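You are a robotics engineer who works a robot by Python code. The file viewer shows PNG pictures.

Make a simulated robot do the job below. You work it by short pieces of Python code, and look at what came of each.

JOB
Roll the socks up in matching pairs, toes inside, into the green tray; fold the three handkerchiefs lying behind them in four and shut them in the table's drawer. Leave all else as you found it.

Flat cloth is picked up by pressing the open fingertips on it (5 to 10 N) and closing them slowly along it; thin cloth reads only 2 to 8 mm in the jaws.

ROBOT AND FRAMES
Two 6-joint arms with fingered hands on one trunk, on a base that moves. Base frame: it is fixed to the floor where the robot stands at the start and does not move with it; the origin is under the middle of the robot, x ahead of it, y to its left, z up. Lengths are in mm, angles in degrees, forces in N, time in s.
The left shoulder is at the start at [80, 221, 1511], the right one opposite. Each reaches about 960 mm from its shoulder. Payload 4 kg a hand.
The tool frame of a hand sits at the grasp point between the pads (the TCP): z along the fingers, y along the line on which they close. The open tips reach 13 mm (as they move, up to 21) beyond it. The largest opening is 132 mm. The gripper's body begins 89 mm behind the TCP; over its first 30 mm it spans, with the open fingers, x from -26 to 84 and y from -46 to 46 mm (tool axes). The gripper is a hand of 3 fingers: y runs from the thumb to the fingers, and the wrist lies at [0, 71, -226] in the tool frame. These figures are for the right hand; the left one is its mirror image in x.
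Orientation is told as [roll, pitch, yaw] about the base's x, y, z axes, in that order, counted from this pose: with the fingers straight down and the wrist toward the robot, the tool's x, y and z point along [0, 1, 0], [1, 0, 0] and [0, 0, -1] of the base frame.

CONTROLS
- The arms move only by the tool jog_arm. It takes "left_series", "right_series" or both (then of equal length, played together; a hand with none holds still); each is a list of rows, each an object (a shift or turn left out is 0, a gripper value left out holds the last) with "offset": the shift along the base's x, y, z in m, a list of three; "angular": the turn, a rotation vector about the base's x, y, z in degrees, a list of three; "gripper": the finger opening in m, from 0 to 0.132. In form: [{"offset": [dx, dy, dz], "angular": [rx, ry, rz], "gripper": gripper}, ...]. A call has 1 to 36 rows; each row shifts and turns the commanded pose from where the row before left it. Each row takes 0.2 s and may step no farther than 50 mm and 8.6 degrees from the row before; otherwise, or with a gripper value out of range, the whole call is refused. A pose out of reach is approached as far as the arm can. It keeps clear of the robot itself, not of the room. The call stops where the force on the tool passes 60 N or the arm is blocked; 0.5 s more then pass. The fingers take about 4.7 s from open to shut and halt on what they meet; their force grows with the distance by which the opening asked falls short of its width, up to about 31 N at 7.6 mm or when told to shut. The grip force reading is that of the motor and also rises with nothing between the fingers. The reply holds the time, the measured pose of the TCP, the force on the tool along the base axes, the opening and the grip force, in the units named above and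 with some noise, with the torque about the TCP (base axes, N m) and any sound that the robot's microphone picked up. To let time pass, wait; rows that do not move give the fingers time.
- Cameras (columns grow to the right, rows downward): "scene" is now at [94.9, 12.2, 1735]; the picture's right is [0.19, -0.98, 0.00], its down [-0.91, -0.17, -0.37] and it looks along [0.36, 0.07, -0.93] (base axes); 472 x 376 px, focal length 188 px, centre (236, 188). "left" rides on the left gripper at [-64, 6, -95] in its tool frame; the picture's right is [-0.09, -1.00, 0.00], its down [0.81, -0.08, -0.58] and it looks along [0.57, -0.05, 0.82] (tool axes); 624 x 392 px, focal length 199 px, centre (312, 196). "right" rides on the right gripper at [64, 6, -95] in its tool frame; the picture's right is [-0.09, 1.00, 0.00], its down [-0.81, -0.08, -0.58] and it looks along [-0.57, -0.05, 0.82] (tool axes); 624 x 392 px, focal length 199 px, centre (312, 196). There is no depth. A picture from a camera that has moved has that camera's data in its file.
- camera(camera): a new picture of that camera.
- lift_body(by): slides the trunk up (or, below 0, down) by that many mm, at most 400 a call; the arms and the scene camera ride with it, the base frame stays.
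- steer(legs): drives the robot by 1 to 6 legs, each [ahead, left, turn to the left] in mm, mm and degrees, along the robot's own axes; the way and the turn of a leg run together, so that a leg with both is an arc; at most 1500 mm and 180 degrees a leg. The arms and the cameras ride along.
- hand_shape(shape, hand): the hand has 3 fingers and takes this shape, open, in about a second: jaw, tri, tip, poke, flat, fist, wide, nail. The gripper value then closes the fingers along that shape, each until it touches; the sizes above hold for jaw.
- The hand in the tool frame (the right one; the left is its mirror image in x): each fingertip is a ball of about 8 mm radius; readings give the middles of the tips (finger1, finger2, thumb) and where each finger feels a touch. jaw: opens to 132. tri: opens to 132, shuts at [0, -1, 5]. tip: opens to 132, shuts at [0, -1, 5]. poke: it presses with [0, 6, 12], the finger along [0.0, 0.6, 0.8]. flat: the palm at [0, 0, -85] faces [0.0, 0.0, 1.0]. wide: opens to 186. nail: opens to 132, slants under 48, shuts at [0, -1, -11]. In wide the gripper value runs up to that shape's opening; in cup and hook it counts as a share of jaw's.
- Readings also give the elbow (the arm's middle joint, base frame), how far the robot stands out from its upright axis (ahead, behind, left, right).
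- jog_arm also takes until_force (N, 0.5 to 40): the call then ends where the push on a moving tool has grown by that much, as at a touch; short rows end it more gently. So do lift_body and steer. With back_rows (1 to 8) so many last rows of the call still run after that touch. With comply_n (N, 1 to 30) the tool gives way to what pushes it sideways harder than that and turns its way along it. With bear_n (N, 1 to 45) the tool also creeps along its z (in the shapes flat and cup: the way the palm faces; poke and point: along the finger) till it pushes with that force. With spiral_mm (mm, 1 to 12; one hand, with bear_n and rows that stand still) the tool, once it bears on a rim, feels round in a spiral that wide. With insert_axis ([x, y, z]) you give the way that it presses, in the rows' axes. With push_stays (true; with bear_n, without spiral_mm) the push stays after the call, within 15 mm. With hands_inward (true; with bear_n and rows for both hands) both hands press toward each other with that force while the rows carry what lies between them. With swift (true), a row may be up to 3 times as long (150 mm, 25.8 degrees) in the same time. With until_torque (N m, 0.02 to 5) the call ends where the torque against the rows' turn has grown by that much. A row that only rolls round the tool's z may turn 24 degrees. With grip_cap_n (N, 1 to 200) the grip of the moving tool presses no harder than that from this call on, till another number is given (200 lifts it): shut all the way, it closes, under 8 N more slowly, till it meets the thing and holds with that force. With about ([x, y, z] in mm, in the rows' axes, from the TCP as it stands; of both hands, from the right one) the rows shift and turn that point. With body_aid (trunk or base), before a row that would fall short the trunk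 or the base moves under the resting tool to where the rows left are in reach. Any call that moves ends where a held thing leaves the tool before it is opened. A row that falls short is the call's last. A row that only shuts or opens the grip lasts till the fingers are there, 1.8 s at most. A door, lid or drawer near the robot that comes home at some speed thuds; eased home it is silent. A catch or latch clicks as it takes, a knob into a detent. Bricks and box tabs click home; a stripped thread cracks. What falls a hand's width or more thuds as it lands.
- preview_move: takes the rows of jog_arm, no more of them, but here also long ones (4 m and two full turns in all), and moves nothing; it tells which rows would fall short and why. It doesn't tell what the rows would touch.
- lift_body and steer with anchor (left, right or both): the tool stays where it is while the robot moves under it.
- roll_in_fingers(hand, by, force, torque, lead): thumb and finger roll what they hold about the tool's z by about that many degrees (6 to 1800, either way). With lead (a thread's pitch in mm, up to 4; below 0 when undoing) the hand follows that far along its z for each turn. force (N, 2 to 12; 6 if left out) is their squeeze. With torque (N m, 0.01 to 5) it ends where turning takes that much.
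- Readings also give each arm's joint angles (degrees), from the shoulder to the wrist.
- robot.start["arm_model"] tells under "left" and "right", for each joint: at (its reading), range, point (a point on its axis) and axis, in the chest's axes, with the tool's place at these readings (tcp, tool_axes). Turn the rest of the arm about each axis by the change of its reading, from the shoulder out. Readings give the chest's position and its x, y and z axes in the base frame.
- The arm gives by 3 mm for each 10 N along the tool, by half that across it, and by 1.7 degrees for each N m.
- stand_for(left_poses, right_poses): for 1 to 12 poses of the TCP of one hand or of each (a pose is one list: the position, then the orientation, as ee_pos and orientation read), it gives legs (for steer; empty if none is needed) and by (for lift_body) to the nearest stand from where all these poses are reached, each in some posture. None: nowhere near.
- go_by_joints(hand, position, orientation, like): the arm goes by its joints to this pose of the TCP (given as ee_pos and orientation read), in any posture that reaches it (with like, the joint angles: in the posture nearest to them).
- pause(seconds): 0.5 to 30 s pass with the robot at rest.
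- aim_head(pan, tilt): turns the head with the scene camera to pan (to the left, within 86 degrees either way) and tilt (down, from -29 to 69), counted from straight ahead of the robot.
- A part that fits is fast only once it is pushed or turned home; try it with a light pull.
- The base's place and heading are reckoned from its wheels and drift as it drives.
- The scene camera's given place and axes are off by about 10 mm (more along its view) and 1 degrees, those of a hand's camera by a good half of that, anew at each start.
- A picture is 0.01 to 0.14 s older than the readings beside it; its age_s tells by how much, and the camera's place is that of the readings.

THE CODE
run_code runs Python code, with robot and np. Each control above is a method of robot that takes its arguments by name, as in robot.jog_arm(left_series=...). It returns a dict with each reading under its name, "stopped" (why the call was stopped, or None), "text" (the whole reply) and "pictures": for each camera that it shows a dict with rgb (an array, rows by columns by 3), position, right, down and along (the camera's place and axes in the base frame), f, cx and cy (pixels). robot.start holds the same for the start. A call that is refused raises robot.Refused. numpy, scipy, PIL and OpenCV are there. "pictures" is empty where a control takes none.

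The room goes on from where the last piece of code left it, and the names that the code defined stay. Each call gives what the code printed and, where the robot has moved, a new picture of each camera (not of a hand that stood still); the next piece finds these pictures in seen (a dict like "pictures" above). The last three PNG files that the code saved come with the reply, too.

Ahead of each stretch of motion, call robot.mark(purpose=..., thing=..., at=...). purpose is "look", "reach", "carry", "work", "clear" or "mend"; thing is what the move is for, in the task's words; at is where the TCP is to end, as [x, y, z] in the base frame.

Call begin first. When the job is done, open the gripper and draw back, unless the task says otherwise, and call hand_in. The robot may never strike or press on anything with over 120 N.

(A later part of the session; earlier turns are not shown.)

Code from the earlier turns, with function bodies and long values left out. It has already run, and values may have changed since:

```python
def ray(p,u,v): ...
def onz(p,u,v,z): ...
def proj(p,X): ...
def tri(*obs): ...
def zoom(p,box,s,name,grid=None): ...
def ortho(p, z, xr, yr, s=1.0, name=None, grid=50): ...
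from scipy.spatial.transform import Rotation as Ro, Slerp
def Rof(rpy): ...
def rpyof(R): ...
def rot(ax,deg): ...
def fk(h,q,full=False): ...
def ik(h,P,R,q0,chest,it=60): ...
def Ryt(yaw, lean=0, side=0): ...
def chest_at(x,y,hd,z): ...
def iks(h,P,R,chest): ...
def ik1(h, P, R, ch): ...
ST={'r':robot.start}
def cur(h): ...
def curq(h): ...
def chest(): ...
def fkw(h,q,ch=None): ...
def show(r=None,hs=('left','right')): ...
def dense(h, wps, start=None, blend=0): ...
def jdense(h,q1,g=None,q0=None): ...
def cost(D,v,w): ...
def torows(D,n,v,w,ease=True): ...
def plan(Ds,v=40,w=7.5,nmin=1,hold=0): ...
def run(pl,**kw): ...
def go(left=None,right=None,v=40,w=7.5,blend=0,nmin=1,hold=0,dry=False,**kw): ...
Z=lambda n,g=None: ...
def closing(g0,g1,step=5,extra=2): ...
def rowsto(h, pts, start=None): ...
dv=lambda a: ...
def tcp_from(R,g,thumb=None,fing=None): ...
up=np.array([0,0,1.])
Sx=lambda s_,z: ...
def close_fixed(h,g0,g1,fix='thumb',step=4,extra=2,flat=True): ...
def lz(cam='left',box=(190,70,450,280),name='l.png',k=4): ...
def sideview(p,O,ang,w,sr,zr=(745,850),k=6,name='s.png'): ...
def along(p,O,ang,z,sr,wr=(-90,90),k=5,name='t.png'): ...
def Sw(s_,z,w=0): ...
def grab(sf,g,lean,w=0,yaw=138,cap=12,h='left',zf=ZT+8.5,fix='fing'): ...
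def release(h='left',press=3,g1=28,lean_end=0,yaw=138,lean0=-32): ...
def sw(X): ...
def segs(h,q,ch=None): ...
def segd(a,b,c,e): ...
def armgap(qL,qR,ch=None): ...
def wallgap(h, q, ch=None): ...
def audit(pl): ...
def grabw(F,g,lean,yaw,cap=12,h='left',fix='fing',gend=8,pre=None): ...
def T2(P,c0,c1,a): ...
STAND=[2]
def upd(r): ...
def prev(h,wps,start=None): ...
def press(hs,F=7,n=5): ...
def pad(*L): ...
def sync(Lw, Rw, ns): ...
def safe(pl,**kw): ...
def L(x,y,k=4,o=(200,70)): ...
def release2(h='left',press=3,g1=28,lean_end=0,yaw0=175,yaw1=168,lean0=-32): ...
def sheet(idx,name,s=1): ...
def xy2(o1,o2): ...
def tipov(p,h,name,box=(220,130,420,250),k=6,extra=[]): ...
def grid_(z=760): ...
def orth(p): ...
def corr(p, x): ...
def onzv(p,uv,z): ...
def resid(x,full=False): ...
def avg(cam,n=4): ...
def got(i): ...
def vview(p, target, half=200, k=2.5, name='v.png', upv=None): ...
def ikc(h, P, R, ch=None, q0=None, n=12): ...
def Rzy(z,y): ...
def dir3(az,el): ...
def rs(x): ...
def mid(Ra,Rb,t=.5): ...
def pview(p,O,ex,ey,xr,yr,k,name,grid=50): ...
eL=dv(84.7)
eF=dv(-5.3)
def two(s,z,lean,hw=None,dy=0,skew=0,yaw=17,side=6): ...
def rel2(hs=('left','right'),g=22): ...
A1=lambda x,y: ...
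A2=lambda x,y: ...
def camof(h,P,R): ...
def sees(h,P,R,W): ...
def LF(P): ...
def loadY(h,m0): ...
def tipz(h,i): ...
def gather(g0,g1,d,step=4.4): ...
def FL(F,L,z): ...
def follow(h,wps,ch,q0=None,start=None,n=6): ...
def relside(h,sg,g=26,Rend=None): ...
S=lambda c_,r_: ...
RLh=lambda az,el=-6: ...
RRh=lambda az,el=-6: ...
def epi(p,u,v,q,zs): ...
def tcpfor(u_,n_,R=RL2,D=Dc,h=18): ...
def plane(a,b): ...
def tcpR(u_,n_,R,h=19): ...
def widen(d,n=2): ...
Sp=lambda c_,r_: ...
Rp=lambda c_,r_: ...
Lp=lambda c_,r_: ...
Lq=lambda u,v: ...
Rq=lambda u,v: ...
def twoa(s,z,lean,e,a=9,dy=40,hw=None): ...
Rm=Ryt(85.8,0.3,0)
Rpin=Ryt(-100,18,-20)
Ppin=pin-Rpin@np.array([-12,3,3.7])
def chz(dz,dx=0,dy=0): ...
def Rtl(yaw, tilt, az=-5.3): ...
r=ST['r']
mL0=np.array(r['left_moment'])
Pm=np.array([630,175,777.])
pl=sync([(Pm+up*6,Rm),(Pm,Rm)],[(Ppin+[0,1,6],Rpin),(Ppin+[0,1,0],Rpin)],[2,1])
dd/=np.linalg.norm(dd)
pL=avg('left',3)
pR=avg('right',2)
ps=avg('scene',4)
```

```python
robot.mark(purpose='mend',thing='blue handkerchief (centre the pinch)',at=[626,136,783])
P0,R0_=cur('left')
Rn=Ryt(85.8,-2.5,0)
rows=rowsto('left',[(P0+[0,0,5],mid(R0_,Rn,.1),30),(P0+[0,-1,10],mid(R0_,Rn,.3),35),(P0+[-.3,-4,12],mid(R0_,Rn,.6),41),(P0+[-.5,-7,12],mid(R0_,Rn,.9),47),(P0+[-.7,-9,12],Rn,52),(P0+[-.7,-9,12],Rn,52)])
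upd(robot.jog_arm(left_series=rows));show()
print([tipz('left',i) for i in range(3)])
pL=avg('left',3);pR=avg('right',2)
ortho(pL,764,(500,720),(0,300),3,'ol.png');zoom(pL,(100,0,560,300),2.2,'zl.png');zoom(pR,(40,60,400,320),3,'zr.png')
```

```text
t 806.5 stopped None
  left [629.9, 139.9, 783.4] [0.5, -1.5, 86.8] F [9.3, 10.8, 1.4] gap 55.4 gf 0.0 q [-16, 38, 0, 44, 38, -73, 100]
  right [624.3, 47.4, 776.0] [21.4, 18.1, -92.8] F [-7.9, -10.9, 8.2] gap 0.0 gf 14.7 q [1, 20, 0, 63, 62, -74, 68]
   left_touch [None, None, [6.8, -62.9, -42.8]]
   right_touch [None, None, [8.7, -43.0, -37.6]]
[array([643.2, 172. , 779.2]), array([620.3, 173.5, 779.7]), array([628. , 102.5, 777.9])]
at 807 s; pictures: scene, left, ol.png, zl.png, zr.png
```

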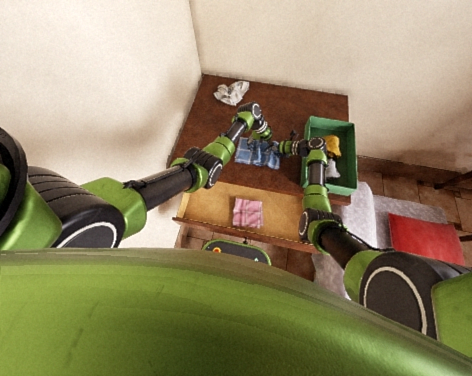

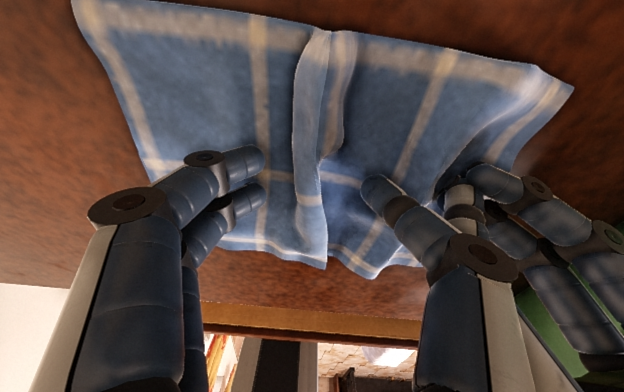

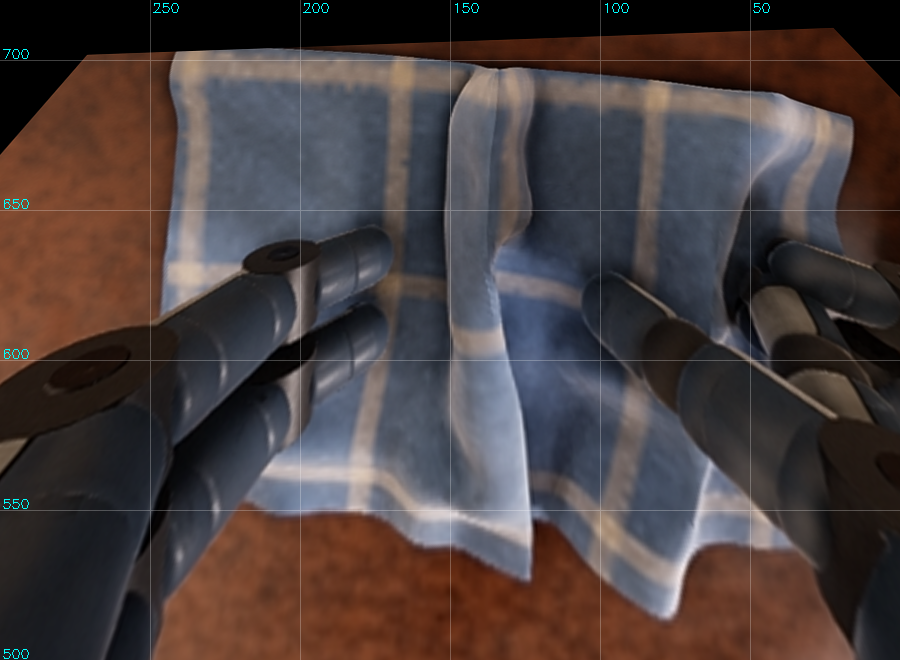

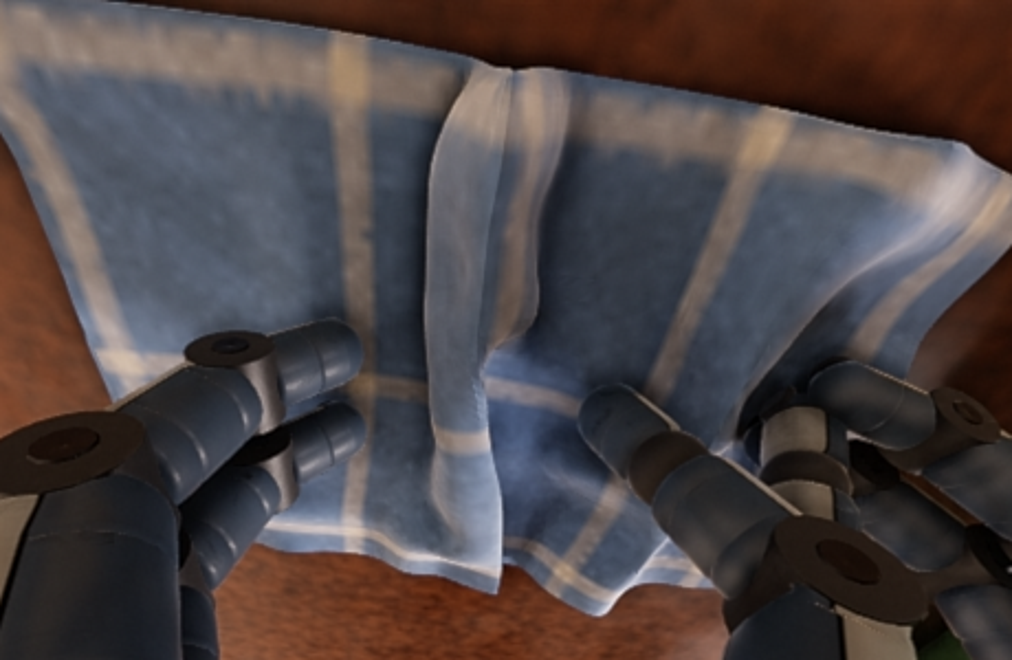

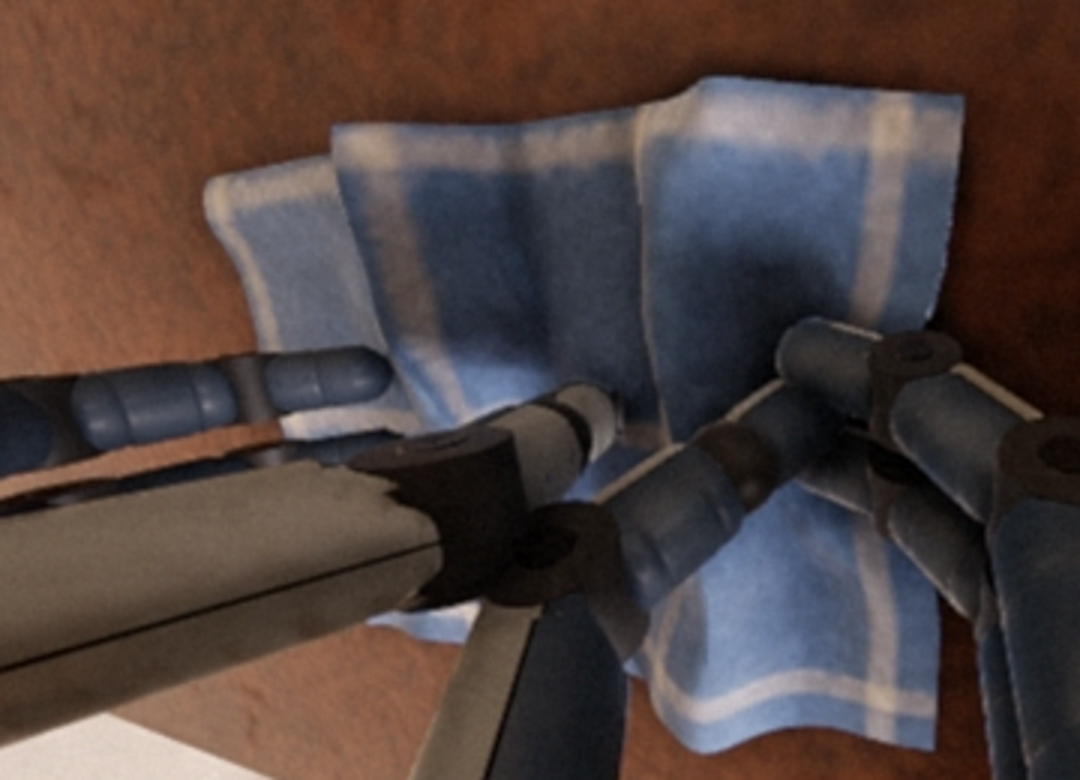

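```python
PR,RR_=cur('right')
Rn=Ryt(85.8,-1.3,0);Pn=np.array([626,128.,777])
robot.mark(purpose='mend',thing='blue handkerchief (centre the pinch)',at=Pn.round().tolist())
Rw=[(PR+[0,-3,6],Rpin,None),(PR+[0,-6,22],Rpin,None),(PR+[0,-14,50],Rpin,None),(PR+[-3,-32,82],Rpin,None),(PR+[-8,-58,112],Rpin,None),(PR+[-14,-85,135],Rpin,None),(PR+[-18,-100,146],Rpin,None)]
Pc=np.array([625.8,136,783.8]);Rc=Ryt(85.8,-2.5,0)
PL,RL_=cur('left')
Lw=[(PL+[0,0,.5],RL_,52),(PL+[0,0,.5],RL_,52),(np.array([628,137,784.]),mid(RL_,Rn,.4),49),(np.array([626.5,131,783.5]),mid(RL_,Rn,.8),46),(Pn+up*4,Rn,46),(Pn,Rn,46),(Pn,Rn,46)]
pl={'left_series':rowsto('left',Lw),'right_series':rowsto('right',Rw)}
safe(pl);show()
mL0=np.array(ST['r']['left_moment']);print([tipz('left',i) for i in range(3)])
pL=avg('left',3);ortho(pL,764,(500,720),(0,300),3,'ol.png')
```

```text
rows 7 min arm gap 18 (row 0), wall gap 153, min z L 777 R 782
t 809.2 stopped None
  left [622.5, 124.0, 776.1] [-0.6, -2.2, 84.9] F [0.2, -0.3, 0.9] gap 45.8 gf 0.1 q [-18, 37, 0, 44, 38, -71, 99]
  right [607.3, -49.6, 918.4] [20.5, 16.1, -94.6] F [-0.8, 0.9, 1.1] gap 0.0 gf 3.0 q [12, 20, 0, 88, 59, -95, 85]
   left_touch [None, None, [6.8, -62.9, -42.8]]
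   right_touch [None, None, [8.7, -43.0, -37.6]]
[array([636.9, 154. , 772.7]), array([614. , 155.8, 772.4]), array([619.1,  91.6, 771.2])]
at 809 s; pictures: scene, right, left, ol.png
```

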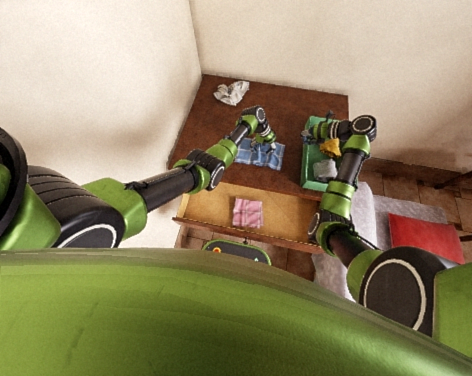

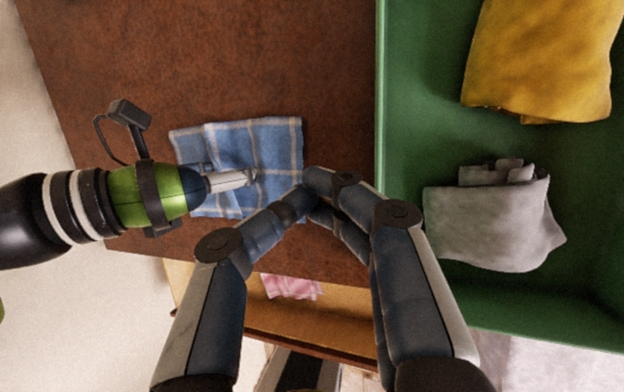

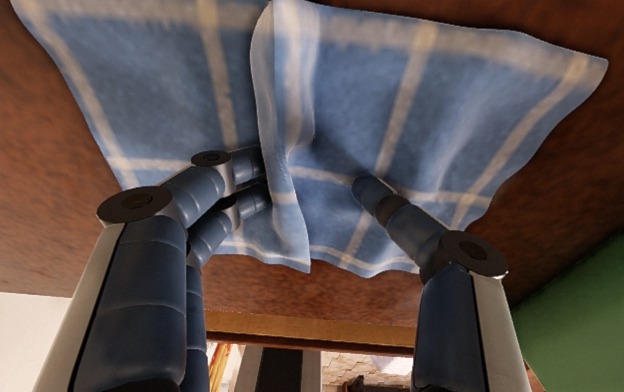

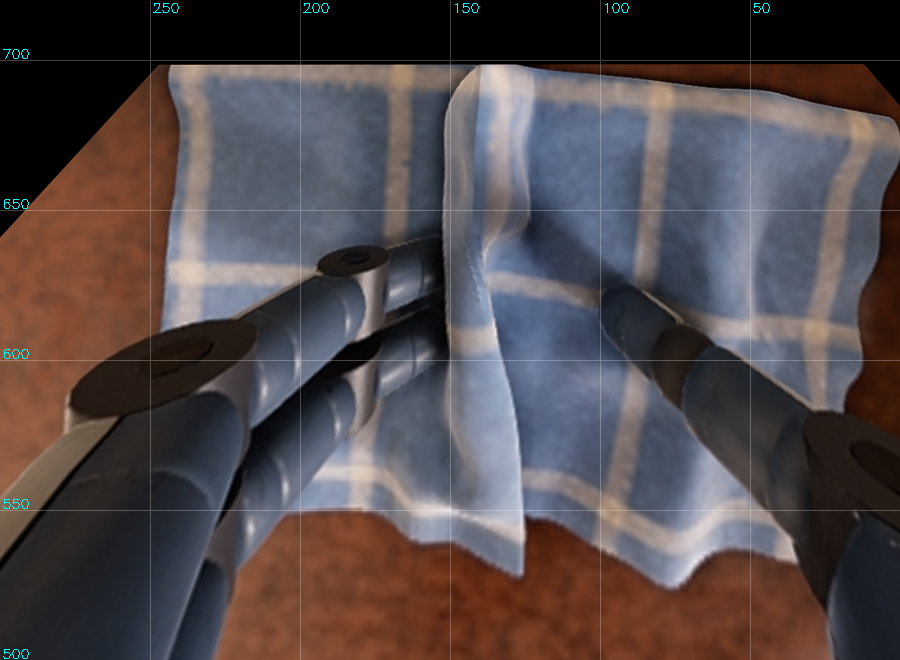

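```python
PL,RL_=cur('left')
upd(robot.jog_arm(left_series=rowsto('left',[(PL+[3,3,-1],Ryt(85.8,-1.4,0),None)])))
press(['left'],7);print('load',loadY('left',mL0));show(hs=['left']);print([tipz('left',i) for i in range(3)])
```

```text
load (7.6, array([ -7., -23.]))
t 811.2 stopped None
  left [625.4, 126.6, 775.2] [-0.1, -1.1, 85.9] F [-1.2, -0.8, 7.6] gap 45.5 gf 0.0 q [-17, 38, 0, 42, 39, -70, 98]
   left_touch [None, None, [6.8, -62.9, -42.8]]
   right_touch [None, None, [8.7, -43.0, -37.6]]
[array([639.2, 156.8, 771.1]), array([616.3, 158.2, 771. ]), array([622.6,  94.1, 771. ])]
at 811 s; pictures: scene
```

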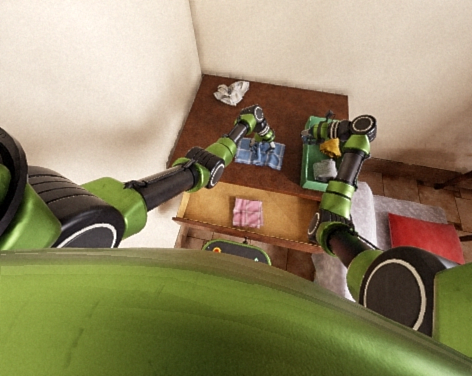

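```python
robot.mark(purpose='work',thing='blue handkerchief (pinch up the middle)',at=[626,139,773])
dd=cur('left')[1][:,1]*[1,1,0];dd/=np.linalg.norm(dd)
rows=gather(46,24,dd,step=3.7)
for r_ in rows: r_['angular']=(-dv(85.8+90)*0.25).tolist()
print(np.round(Ro.from_rotvec(rows[0]['angular'],degrees=True).as_matrix()@Ryt(85.8,-1.1,0)-Ryt(85.8,-1.35,0),3).max())
upd(robot.jog_arm(left_series=rows,bear_n=7,grip_cap_n=20));show(hs=['left'])
print('load',loadY('left',mL0),[tipz('left',i) for i in range(3)])
pL=avg('left',3);pR=avg('right',3)
ortho(pL,764,(500,720),(0,300),3,'ol.png');zoom(pL,(100,0,560,300),2.2,'zl.png');zoom(pR,(140,90,340,250),5,'zr.png')
```

```text
-0.0
t 813.1 stopped None
  left [627.4, 136.7, 772.7] [0.0, -2.6, 85.9] F [-0.4, -1.8, 9.9] gap 22.4 gf 3.2 q [-16, 38, 0, 42, 38, -71, 98]
   left_touch [None, None, [6.8, -62.9, -42.8]]
   right_touch [None, None, [8.7, -43.0, -37.6]]
load (9.9, array([-5., -5.])) [array([639.9, 151.3, 770. ]), array([616.2, 153.9, 769.6]), array([626.4, 124.4, 771.8])]
at 813 s; pictures: scene, left, ol.png, zl.png, zr.png
```

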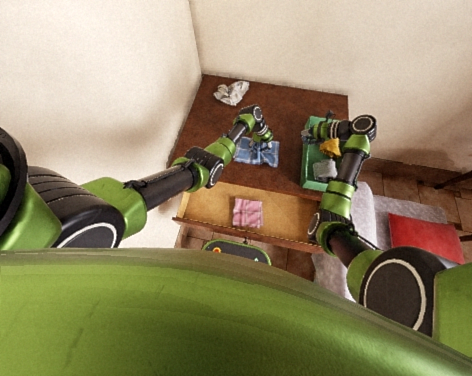

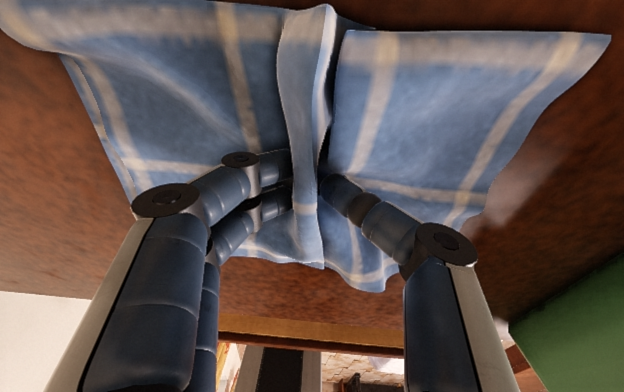

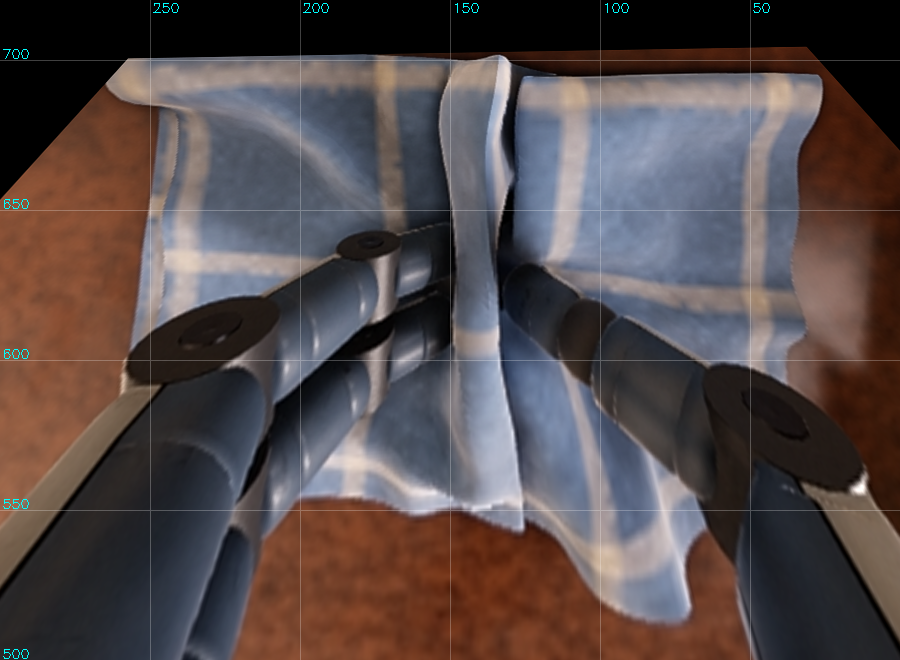

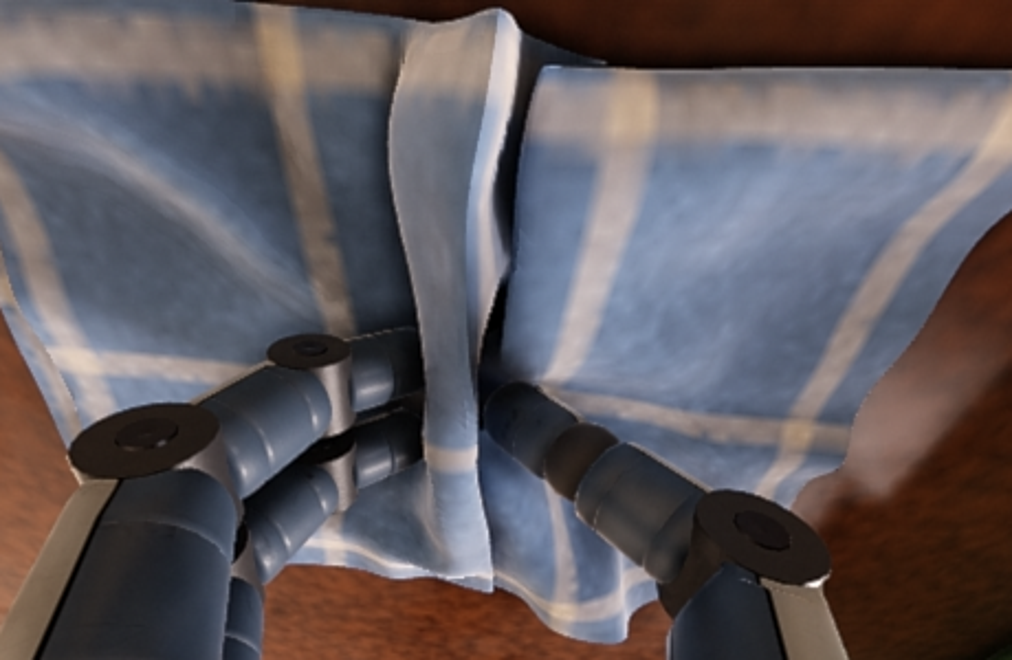

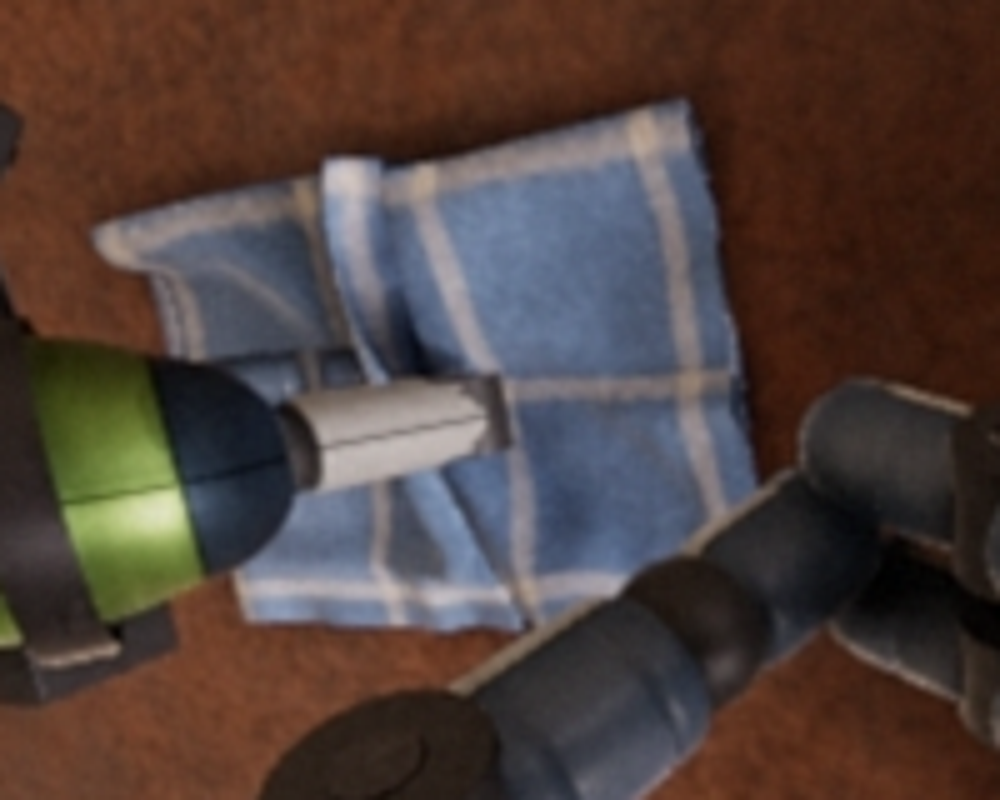

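```python
upd(robot.jog_arm(left_series=closing(24,0,6,3),bear_n=5,grip_cap_n=18));show(hs=['left'])
PL,RL_=cur('left')
robot.mark(purpose='work',thing='blue handkerchief (second fold)',at=(PL+[0,0,150]).round().tolist())
rows=[{'offset':[0,0,d/1000]} for d in (5,8,11,14,16,18,20,20,20,18)]
upd(robot.jog_arm(left_series=rows));show(hs=['left'])
pL=avg('left',3);pR=avg('right',3);ps=avg('scene',3)
zoom(pL,(100,0,560,300),2.2,'zl.png');zoom(pR,(40,40,360,280),3.2,'zr.png');zoom(ps,(190,100,320,210),7,'zs.png')
```

```text
t 815.1 stopped None
  left [627.0, 138.2, 772.2] [0.0, -2.9, 86.0] F [0.0, 0.4, 4.8] gap 11.0 gf 17.9 q [-16, 38, 0, 42, 37, -71, 98]
   left_touch [None, None, [6.8, -62.9, -42.8]]
   right_touch [None, None, [8.7, -43.0, -37.6]]
t 817.9 stopped None
  left [625.5, 138.2, 920.2] [0.2, -2.9, 85.9] F [0.4, -0.5, -0.8] gap 9.9 gf 17.4 q [-16, 36, 0, 71, 35, -93, 114]
   left_touch [None, None, [6.8, -62.9, -42.8]]
   right_touch [None, None, [8.7, -43.0, -37.6]]
at 819 s; pictures: scene, left, zl.png, zr.png, zs.png
```

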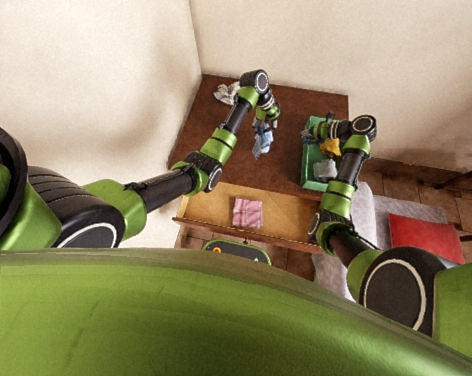

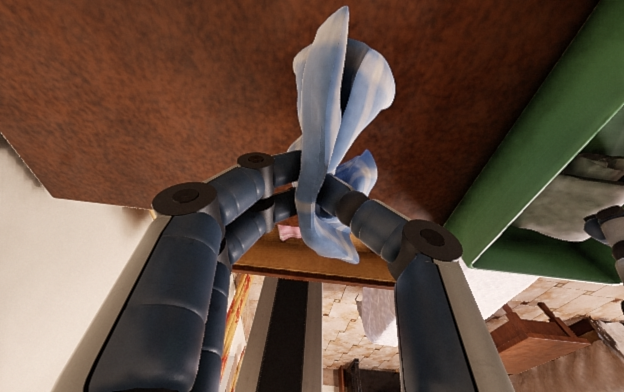

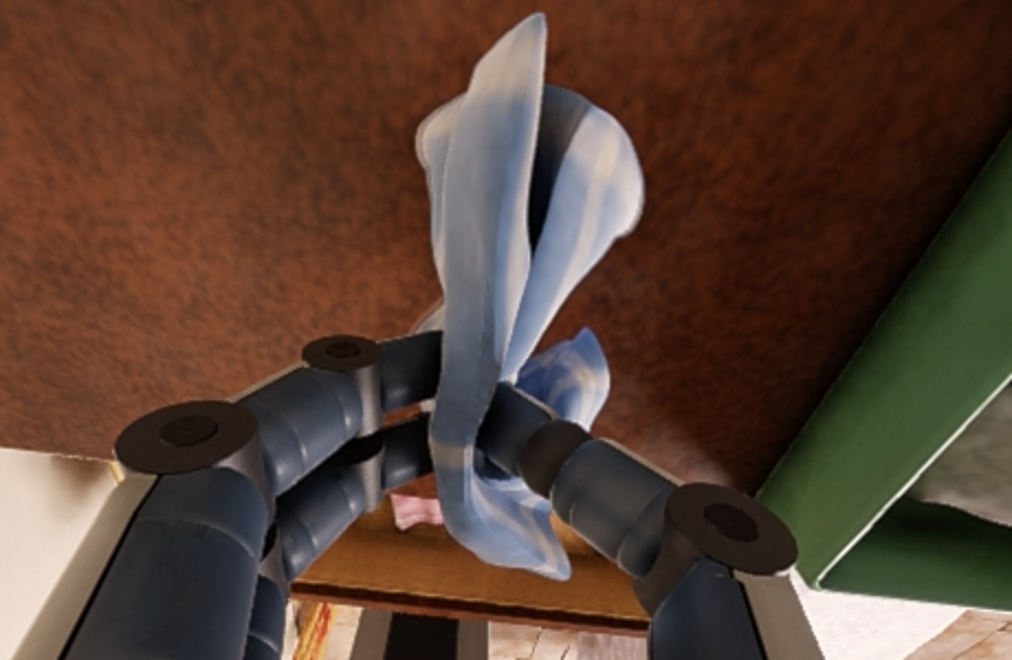

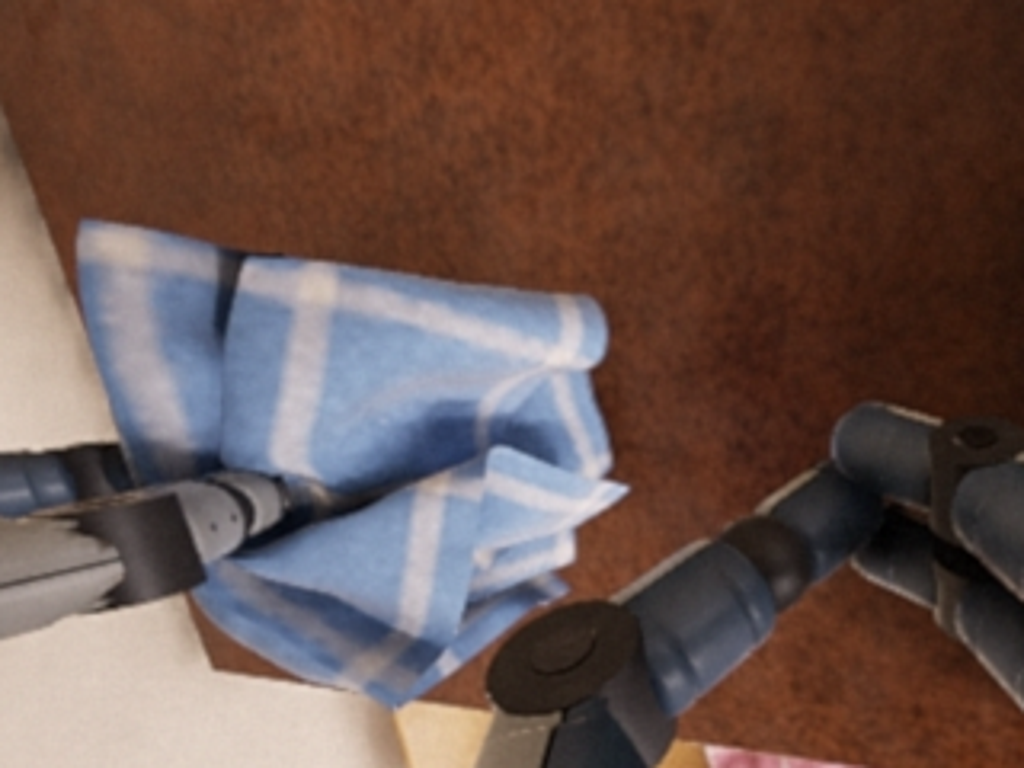

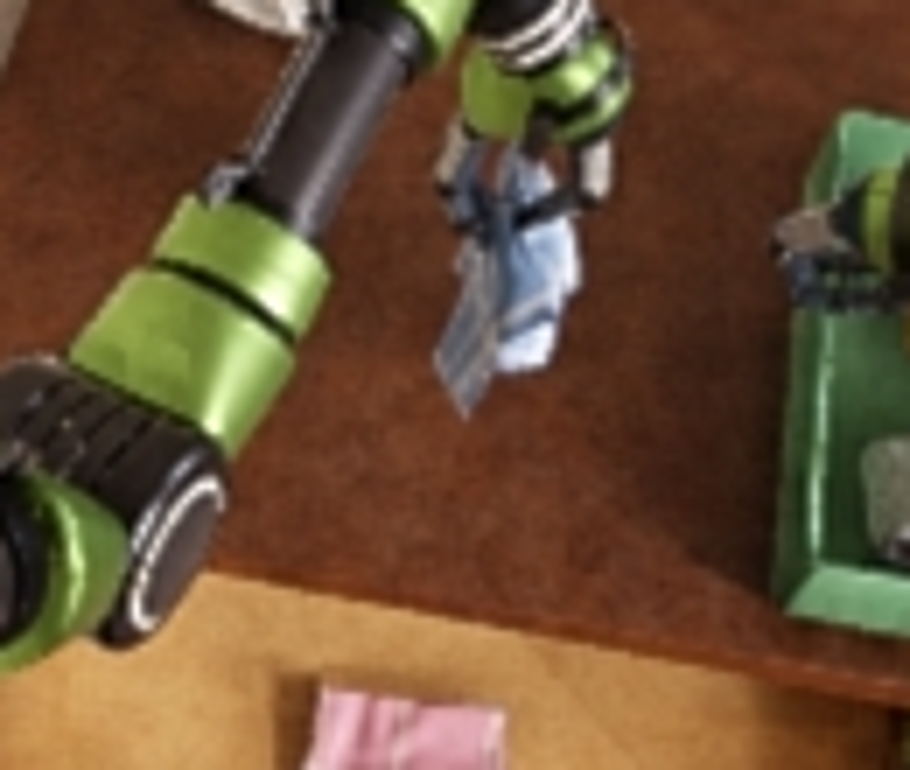

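```python
pR=avg('right',6)
f=vview(pR,(625,138,870),(130,130),4,'v.png')
def shiftch(dy,dz=0,dx=0):
    c=chest();return (c[0]+eL*dy+eF*dx+up*dz,c[1])
def laypath(L0,F=315):
    W=[(FL(F+7,L0+20,890),Ryt(84.7,0,10)),(FL(F,L0,790),Ryt(84.7,2,5))]
    for dl,z,le in [(2,762,3),(28,742,8),(68,728,14),(103,704,20),(136,682,26),(160,662,32),(178,648,36)]:
        W.append((FL(F,L0+dl,z),Ryt(84.7,le,5*max(0,1-dl/100))))
    return W
print(LF(cur('left')[0]),LF(chest()[0]))
for dy in (0,-100,-200):
  for dz in (0,60):
    ch=shiftch(dy,dz);st=(cur('left')[0]+eL*dy+up*dz,cur('left')[1])
    W=[(FL(430,-20 if dy<0 else 40,960),Ryt(84.7,-2,12))]+laypath(-118)
    o=follow('left',W,ch,start=st)
    print(dy,dz,[(x[1],x[2]) for x in o],o[2][0],o[-1][0])
```

```text
[610.1 195.4] [-35.1 205.9]
0 0 [(True, 22), (True, 24), (True, 24), (True, 29), (True, 33), (True, 42), (True, 54), (True, 61), (True, 61), (True, 55)] [-61, 24, 0, 67, 19, -53, 143] [-33, 2, 0, 57, 95, -55, 62]
0 60 [(True, 24), (True, 26), (True, 27), (True, 35), (True, 42), (True, 49), (True, 52), (True, 47), (True, 36), (True, 18)] [-61, 26, 0, 53, 23, -42, 138] [-33, 17, 0, 20, 109, -59, 36]
-100 0 [(True, 22), (True, 27), (True, 29), (True, 34), (True, 38), (True, 47), (True, 61), (True, 57), (True, 51), (True, 45)] [-55, 10, 0, 87, 22, -60, 139] [-15, -5, 0, 64, 85, -70, 62]
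-100 60 [(True, 23), (True, 31), (True, 32), (True, 39), (True, 44), (True, 56), (True, 65), (True, 60), (True, 48), (True, 37)] [-55, 10, 0, 76, 25, -51, 134] [-15, 5, 0, 39, 91, -69, 46]
-200 0 [(True, 18), (True, 21), (True, 31), (True, 42), (True, 46), (True, 51), (True, 48), (True, 41), (True, 33), (True, 28)] [-46, -2, 0, 102, 27, -66, 131] [5, -6, 0, 66, 76, -87, 59]
-200 60 [(True, 22), (True, 30), (True, 40), (True, 47), (True, 53), (True, 58), (True, 52), (True, 44), (True, 37), (True, 32)] [-46, -2, 0, 91, 30, -57, 125] [5, 4, 0, 41, 77, -83, 45]
at 819 s; pictures: v.png
```

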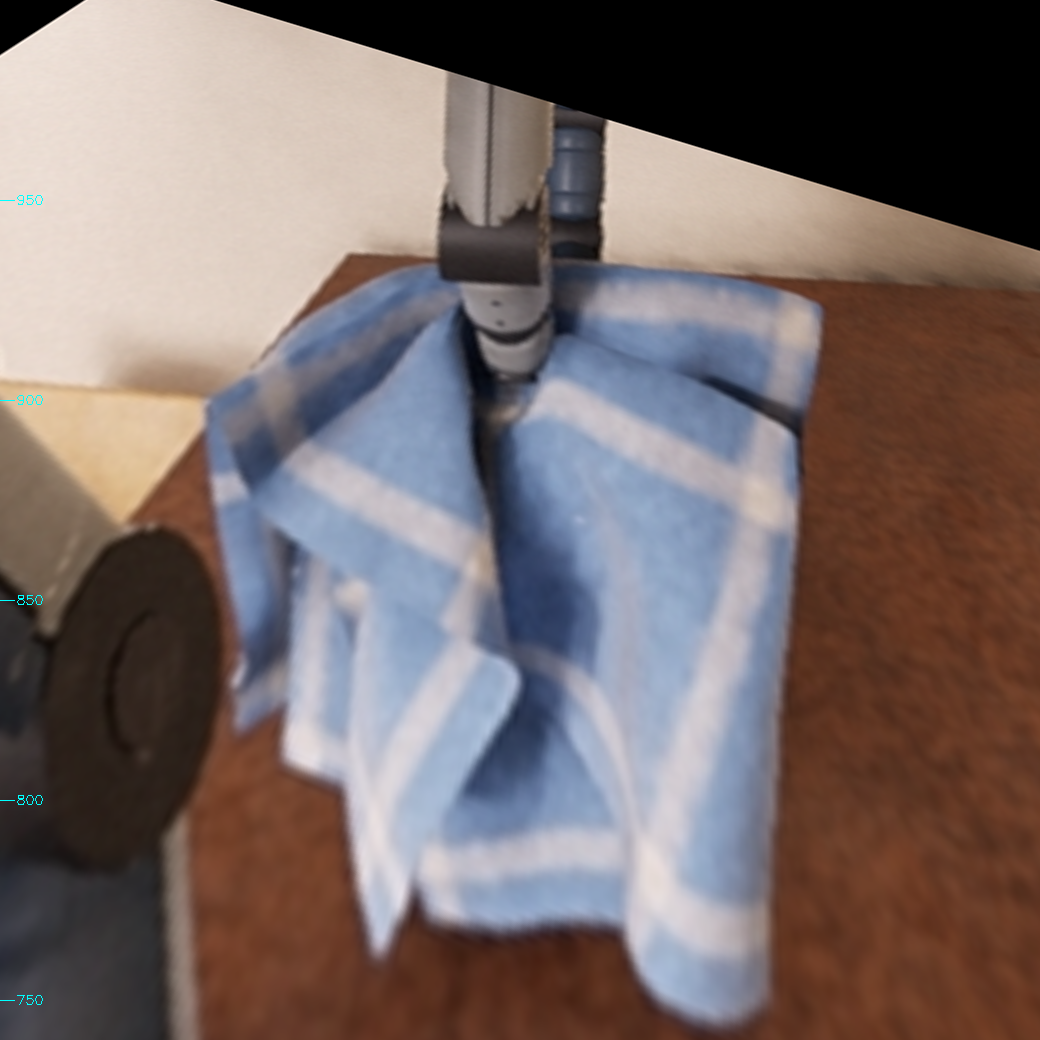

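```python
L0=-118
LP=laypath(L0)
for Pp,Rp in [((450,-380,980),Rpin),((400,-450,980),Rpin),((480,-430,1000),Ryt(-100,25,-20))]:
    o=follow('right',[(np.array(Pp,float),Rp)],chest());qR=np.array(o[-1][0],float)
    ol=follow('left',[(FL(440,60,960),Ryt(84.7,-2,12))]+LP,chest())
    print(Pp,o,[round(armgap(np.array(x[0],float),qR)) for x in ol])
print(prev('left',[(FL(440,60,960),Ryt(84.7,-2,12))]+LP))
print(ST['r'].get('right_elbow'),ST['r'].get('left_elbow'))
```

```text
(450, -380, 980) [([51, 35, 0, 74, 67, -115, 68], False, 0)] [246, 70, 107, 122, 172, 224, 277, 320, 330, 330]
(400, -450, 980) [([59, 42, 0, 63, 62, -115, 58], False, 0)] [286, 122, 163, 179, 229, 281, 327, 329, 330, 330]
(480, -430, 1000) [([52, 52, 0, 44, 65, -115, 57], False, 0)] [277, 125, 180, 201, 254, 312, 327, 330, 330, 330]
left hand would fall short: row 2, 3, 4, 5, 6 (row 2: the arm would meet the other arm; short by 137.0 mm and 2.0 degrees; another posture of the arm reaches the last pose; with body_aid the robot looks for a place from which the rows are in reach)
[194.0, -67.0, 1032.0] [313.0, 327.0, 1090.0]
at 819 s; pictures: scene
```

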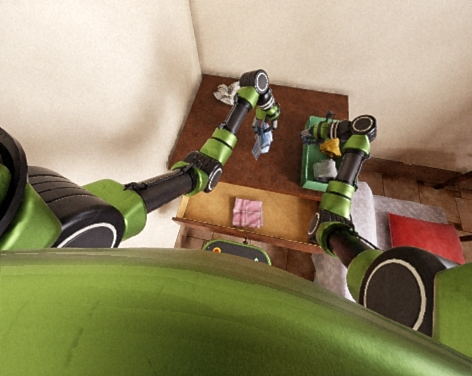

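```python
qR=curq('right')
for dy in (-190,-240,-280):
    ch=shiftch(dy)
    A=(FL(322,-98-dy,905),Ryt(84.7,0,12))
    o0=follow('left',[(FL(470,(195+(-98-dy))/2,945),Ryt(84.7,-2,12)),A],chest())
    ol=follow('left',LP,ch,q0=np.array(o0[-1][0],float),start=(A[0]+eL*dy,A[1]))
    print(dy,[(x[1],x[2]) for x in o0+ol],[round(armgap(np.array(x[0],float),qR)) for x in o0+ol])
```

```text
-190 [(True, 21), (True, 25), (True, 28), (True, 33), (True, 41), (True, 45), (True, 51), (True, 49), (True, 42), (True, 35), (True, 30)] [109, 70, 73, 103, 123, 163, 213, 261, 309, 332, 332]
-240 [(True, 21), (True, 22), (True, 22), (True, 27), (True, 42), (True, 46), (True, 47), (True, 41), (True, 33), (True, 26), (True, 21)] [126, 114, 118, 144, 152, 194, 245, 299, 332, 332, 332]
-280 [(True, 20), (True, 18), (True, 19), (True, 23), (True, 38), (True, 42), (True, 41), (True, 34), (True, 26), (True, 19), (True, 15)] [149, 151, 156, 171, 190, 226, 277, 332, 332, 332, 332]
at 819 s; pictures: none, as the robot has not moved
```

```python
dy=-220
A=(FL(322,-98-dy,905),Ryt(84.7,0,12))
robot.mark(purpose='carry',thing='blue handkerchief into the drawer',at=LP[-1][0].round().tolist())
Ds={'left':dense('left',[(FL(470,160,940),Ryt(84.7,-2,10),None),(A[0],A[1],None)],blend=60)}
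safe(plan(Ds,v=28))
upd(robot.steer(legs=[[0,dy,0]]));STAND[0]+=1;show();print(chest()[0],LF(cur('left')[0]))
ps=avg('scene',4);ortho(ps,622,(150,480),(-250,350),2,'o.png')
pL=avg('left',3);ortho(pL,622,(150,480),(-250,350),2,'ol.png')
```

```text
rows 12 min arm gap 96 (row 11), wall gap 153, min z L 905 R 918
t 824.9 stopped None
  left [307.5, -123.9, 905.5] [-12.0, -0.1, 84.2] F [0.9, 0.1, -0.5] gap 9.9 gf 17.6 q [-45, -4, 0, 123, 20, -82, 135]
  right [581.8, -267.1, 918.4] [20.4, 15.9, -94.9] F [-0.3, 0.5, 1.3] gap 0.0 gf 2.9 q [12, 20, 0, 88, 59, -95, 85]
   left_touch [None, None, [6.8, -62.9, -42.8]]
   right_touch [None, None, [8.7, -43.0, -37.6]]
[ -41.3   -4.6 1371.5] [317.6 -95. ]
at 826 s; pictures: scene, right, left, o.png, ol.png
```

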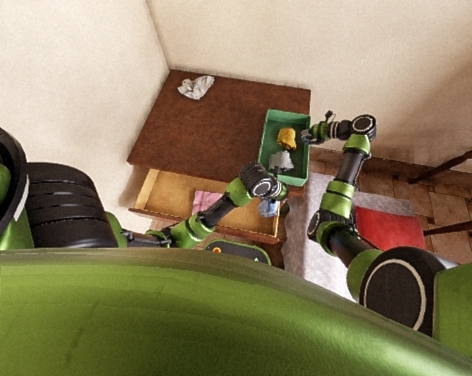

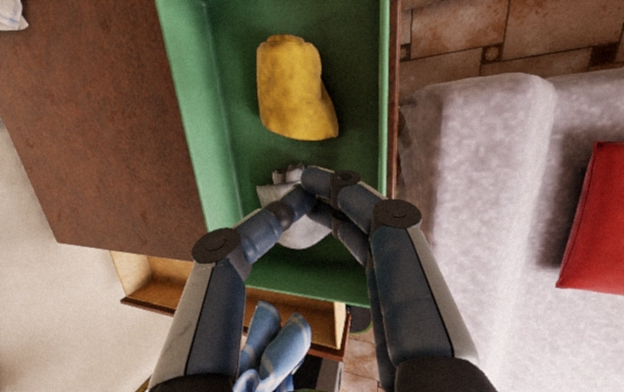

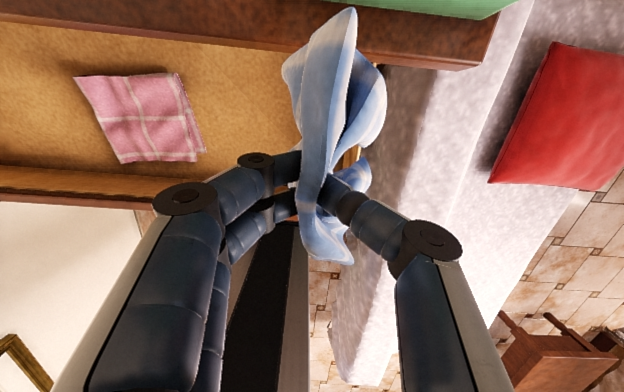

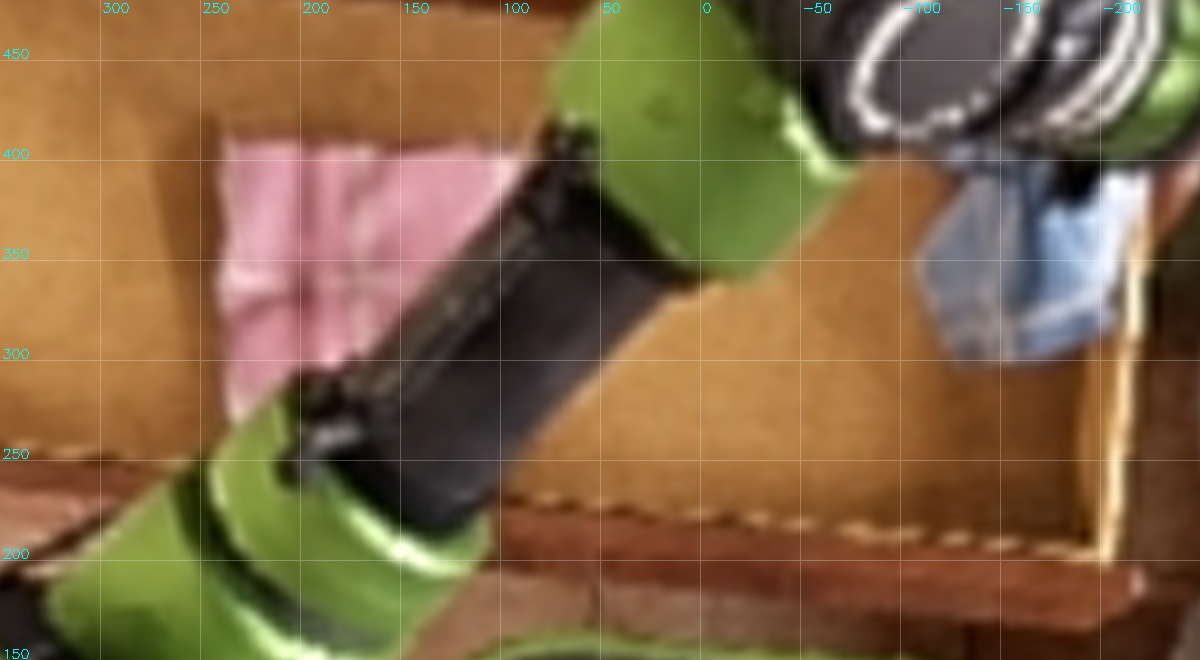

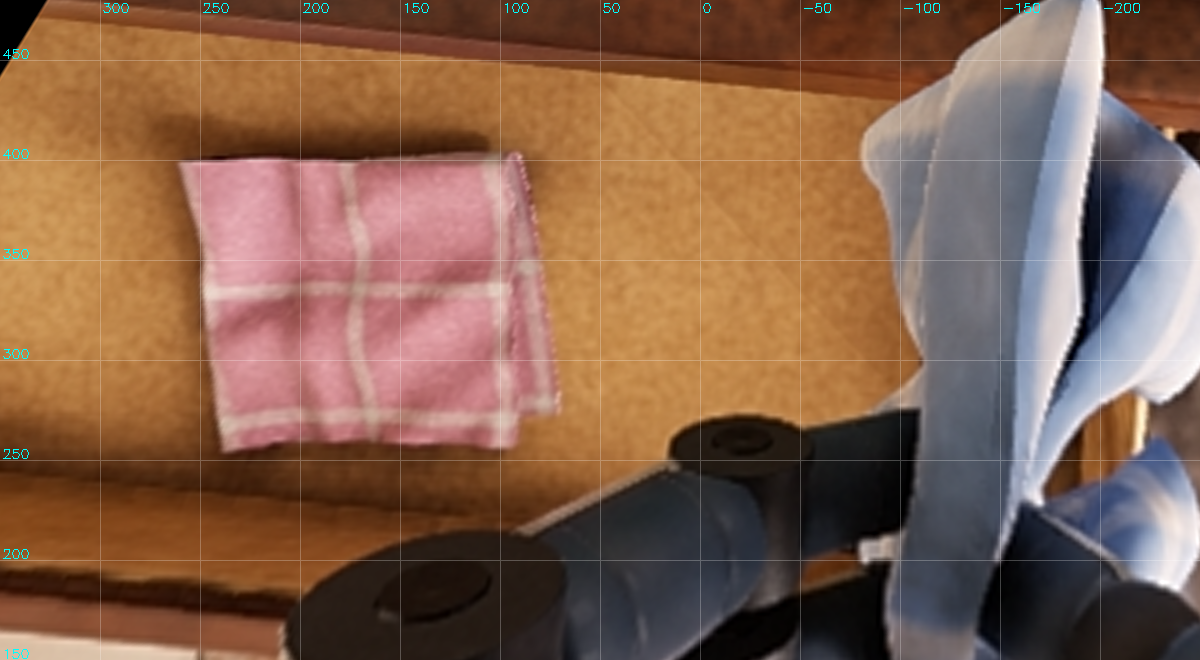

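```python
L0=-118;F=313
W=[(FL(F+2,-100,820),Ryt(84.7,1,8)),(FL(F,L0+2,782),Ryt(84.7,2,5))]
for dl,z,le in [(4,762,3),(28,742,8),(68,728,14),(103,704,20),(136,682,26),(160,662,32),(174,649,36)]:
    W.append((FL(F,L0+dl,z),Ryt(84.7,le,5*max(0,1-dl/100))))
print([(x[1],x[2]) for x in follow('left',W,chest())])
pl=sync(W,None,[4,2,1,2,2,2,2,2,2])
safe(pl);show(hs=['left'])
pL=avg('left',3);ps=avg('scene',4)
ortho(ps,624,(150,480),(-250,200),2.4,'o.png');ortho(pL,624,(180,440),(-200,200),2.6,'ol.png')
```

```text
[(True, 26), (True, 38), (True, 44), (True, 48), (True, 49), (True, 45), (True, 38), (True, 31), (True, 26)]
rows 21 min arm gap 97 (row 0), wall gap 340, min z L 649 R 918
t 830.1 stopped None
  left [316.7, 26.3, 649.5] [-0.1, 36.1, 84.7] F [1.8, -2.1, 0.1] gap 9.9 gf 17.9 q [8, -6, 0, 66, 74, -89, 59]
   left_touch [None, None, [6.8, -62.9, -42.8]]
   right_touch [None, None, [8.7, -43.0, -37.6]]
at 830 s; pictures: scene, left, o.png, ol.png
```

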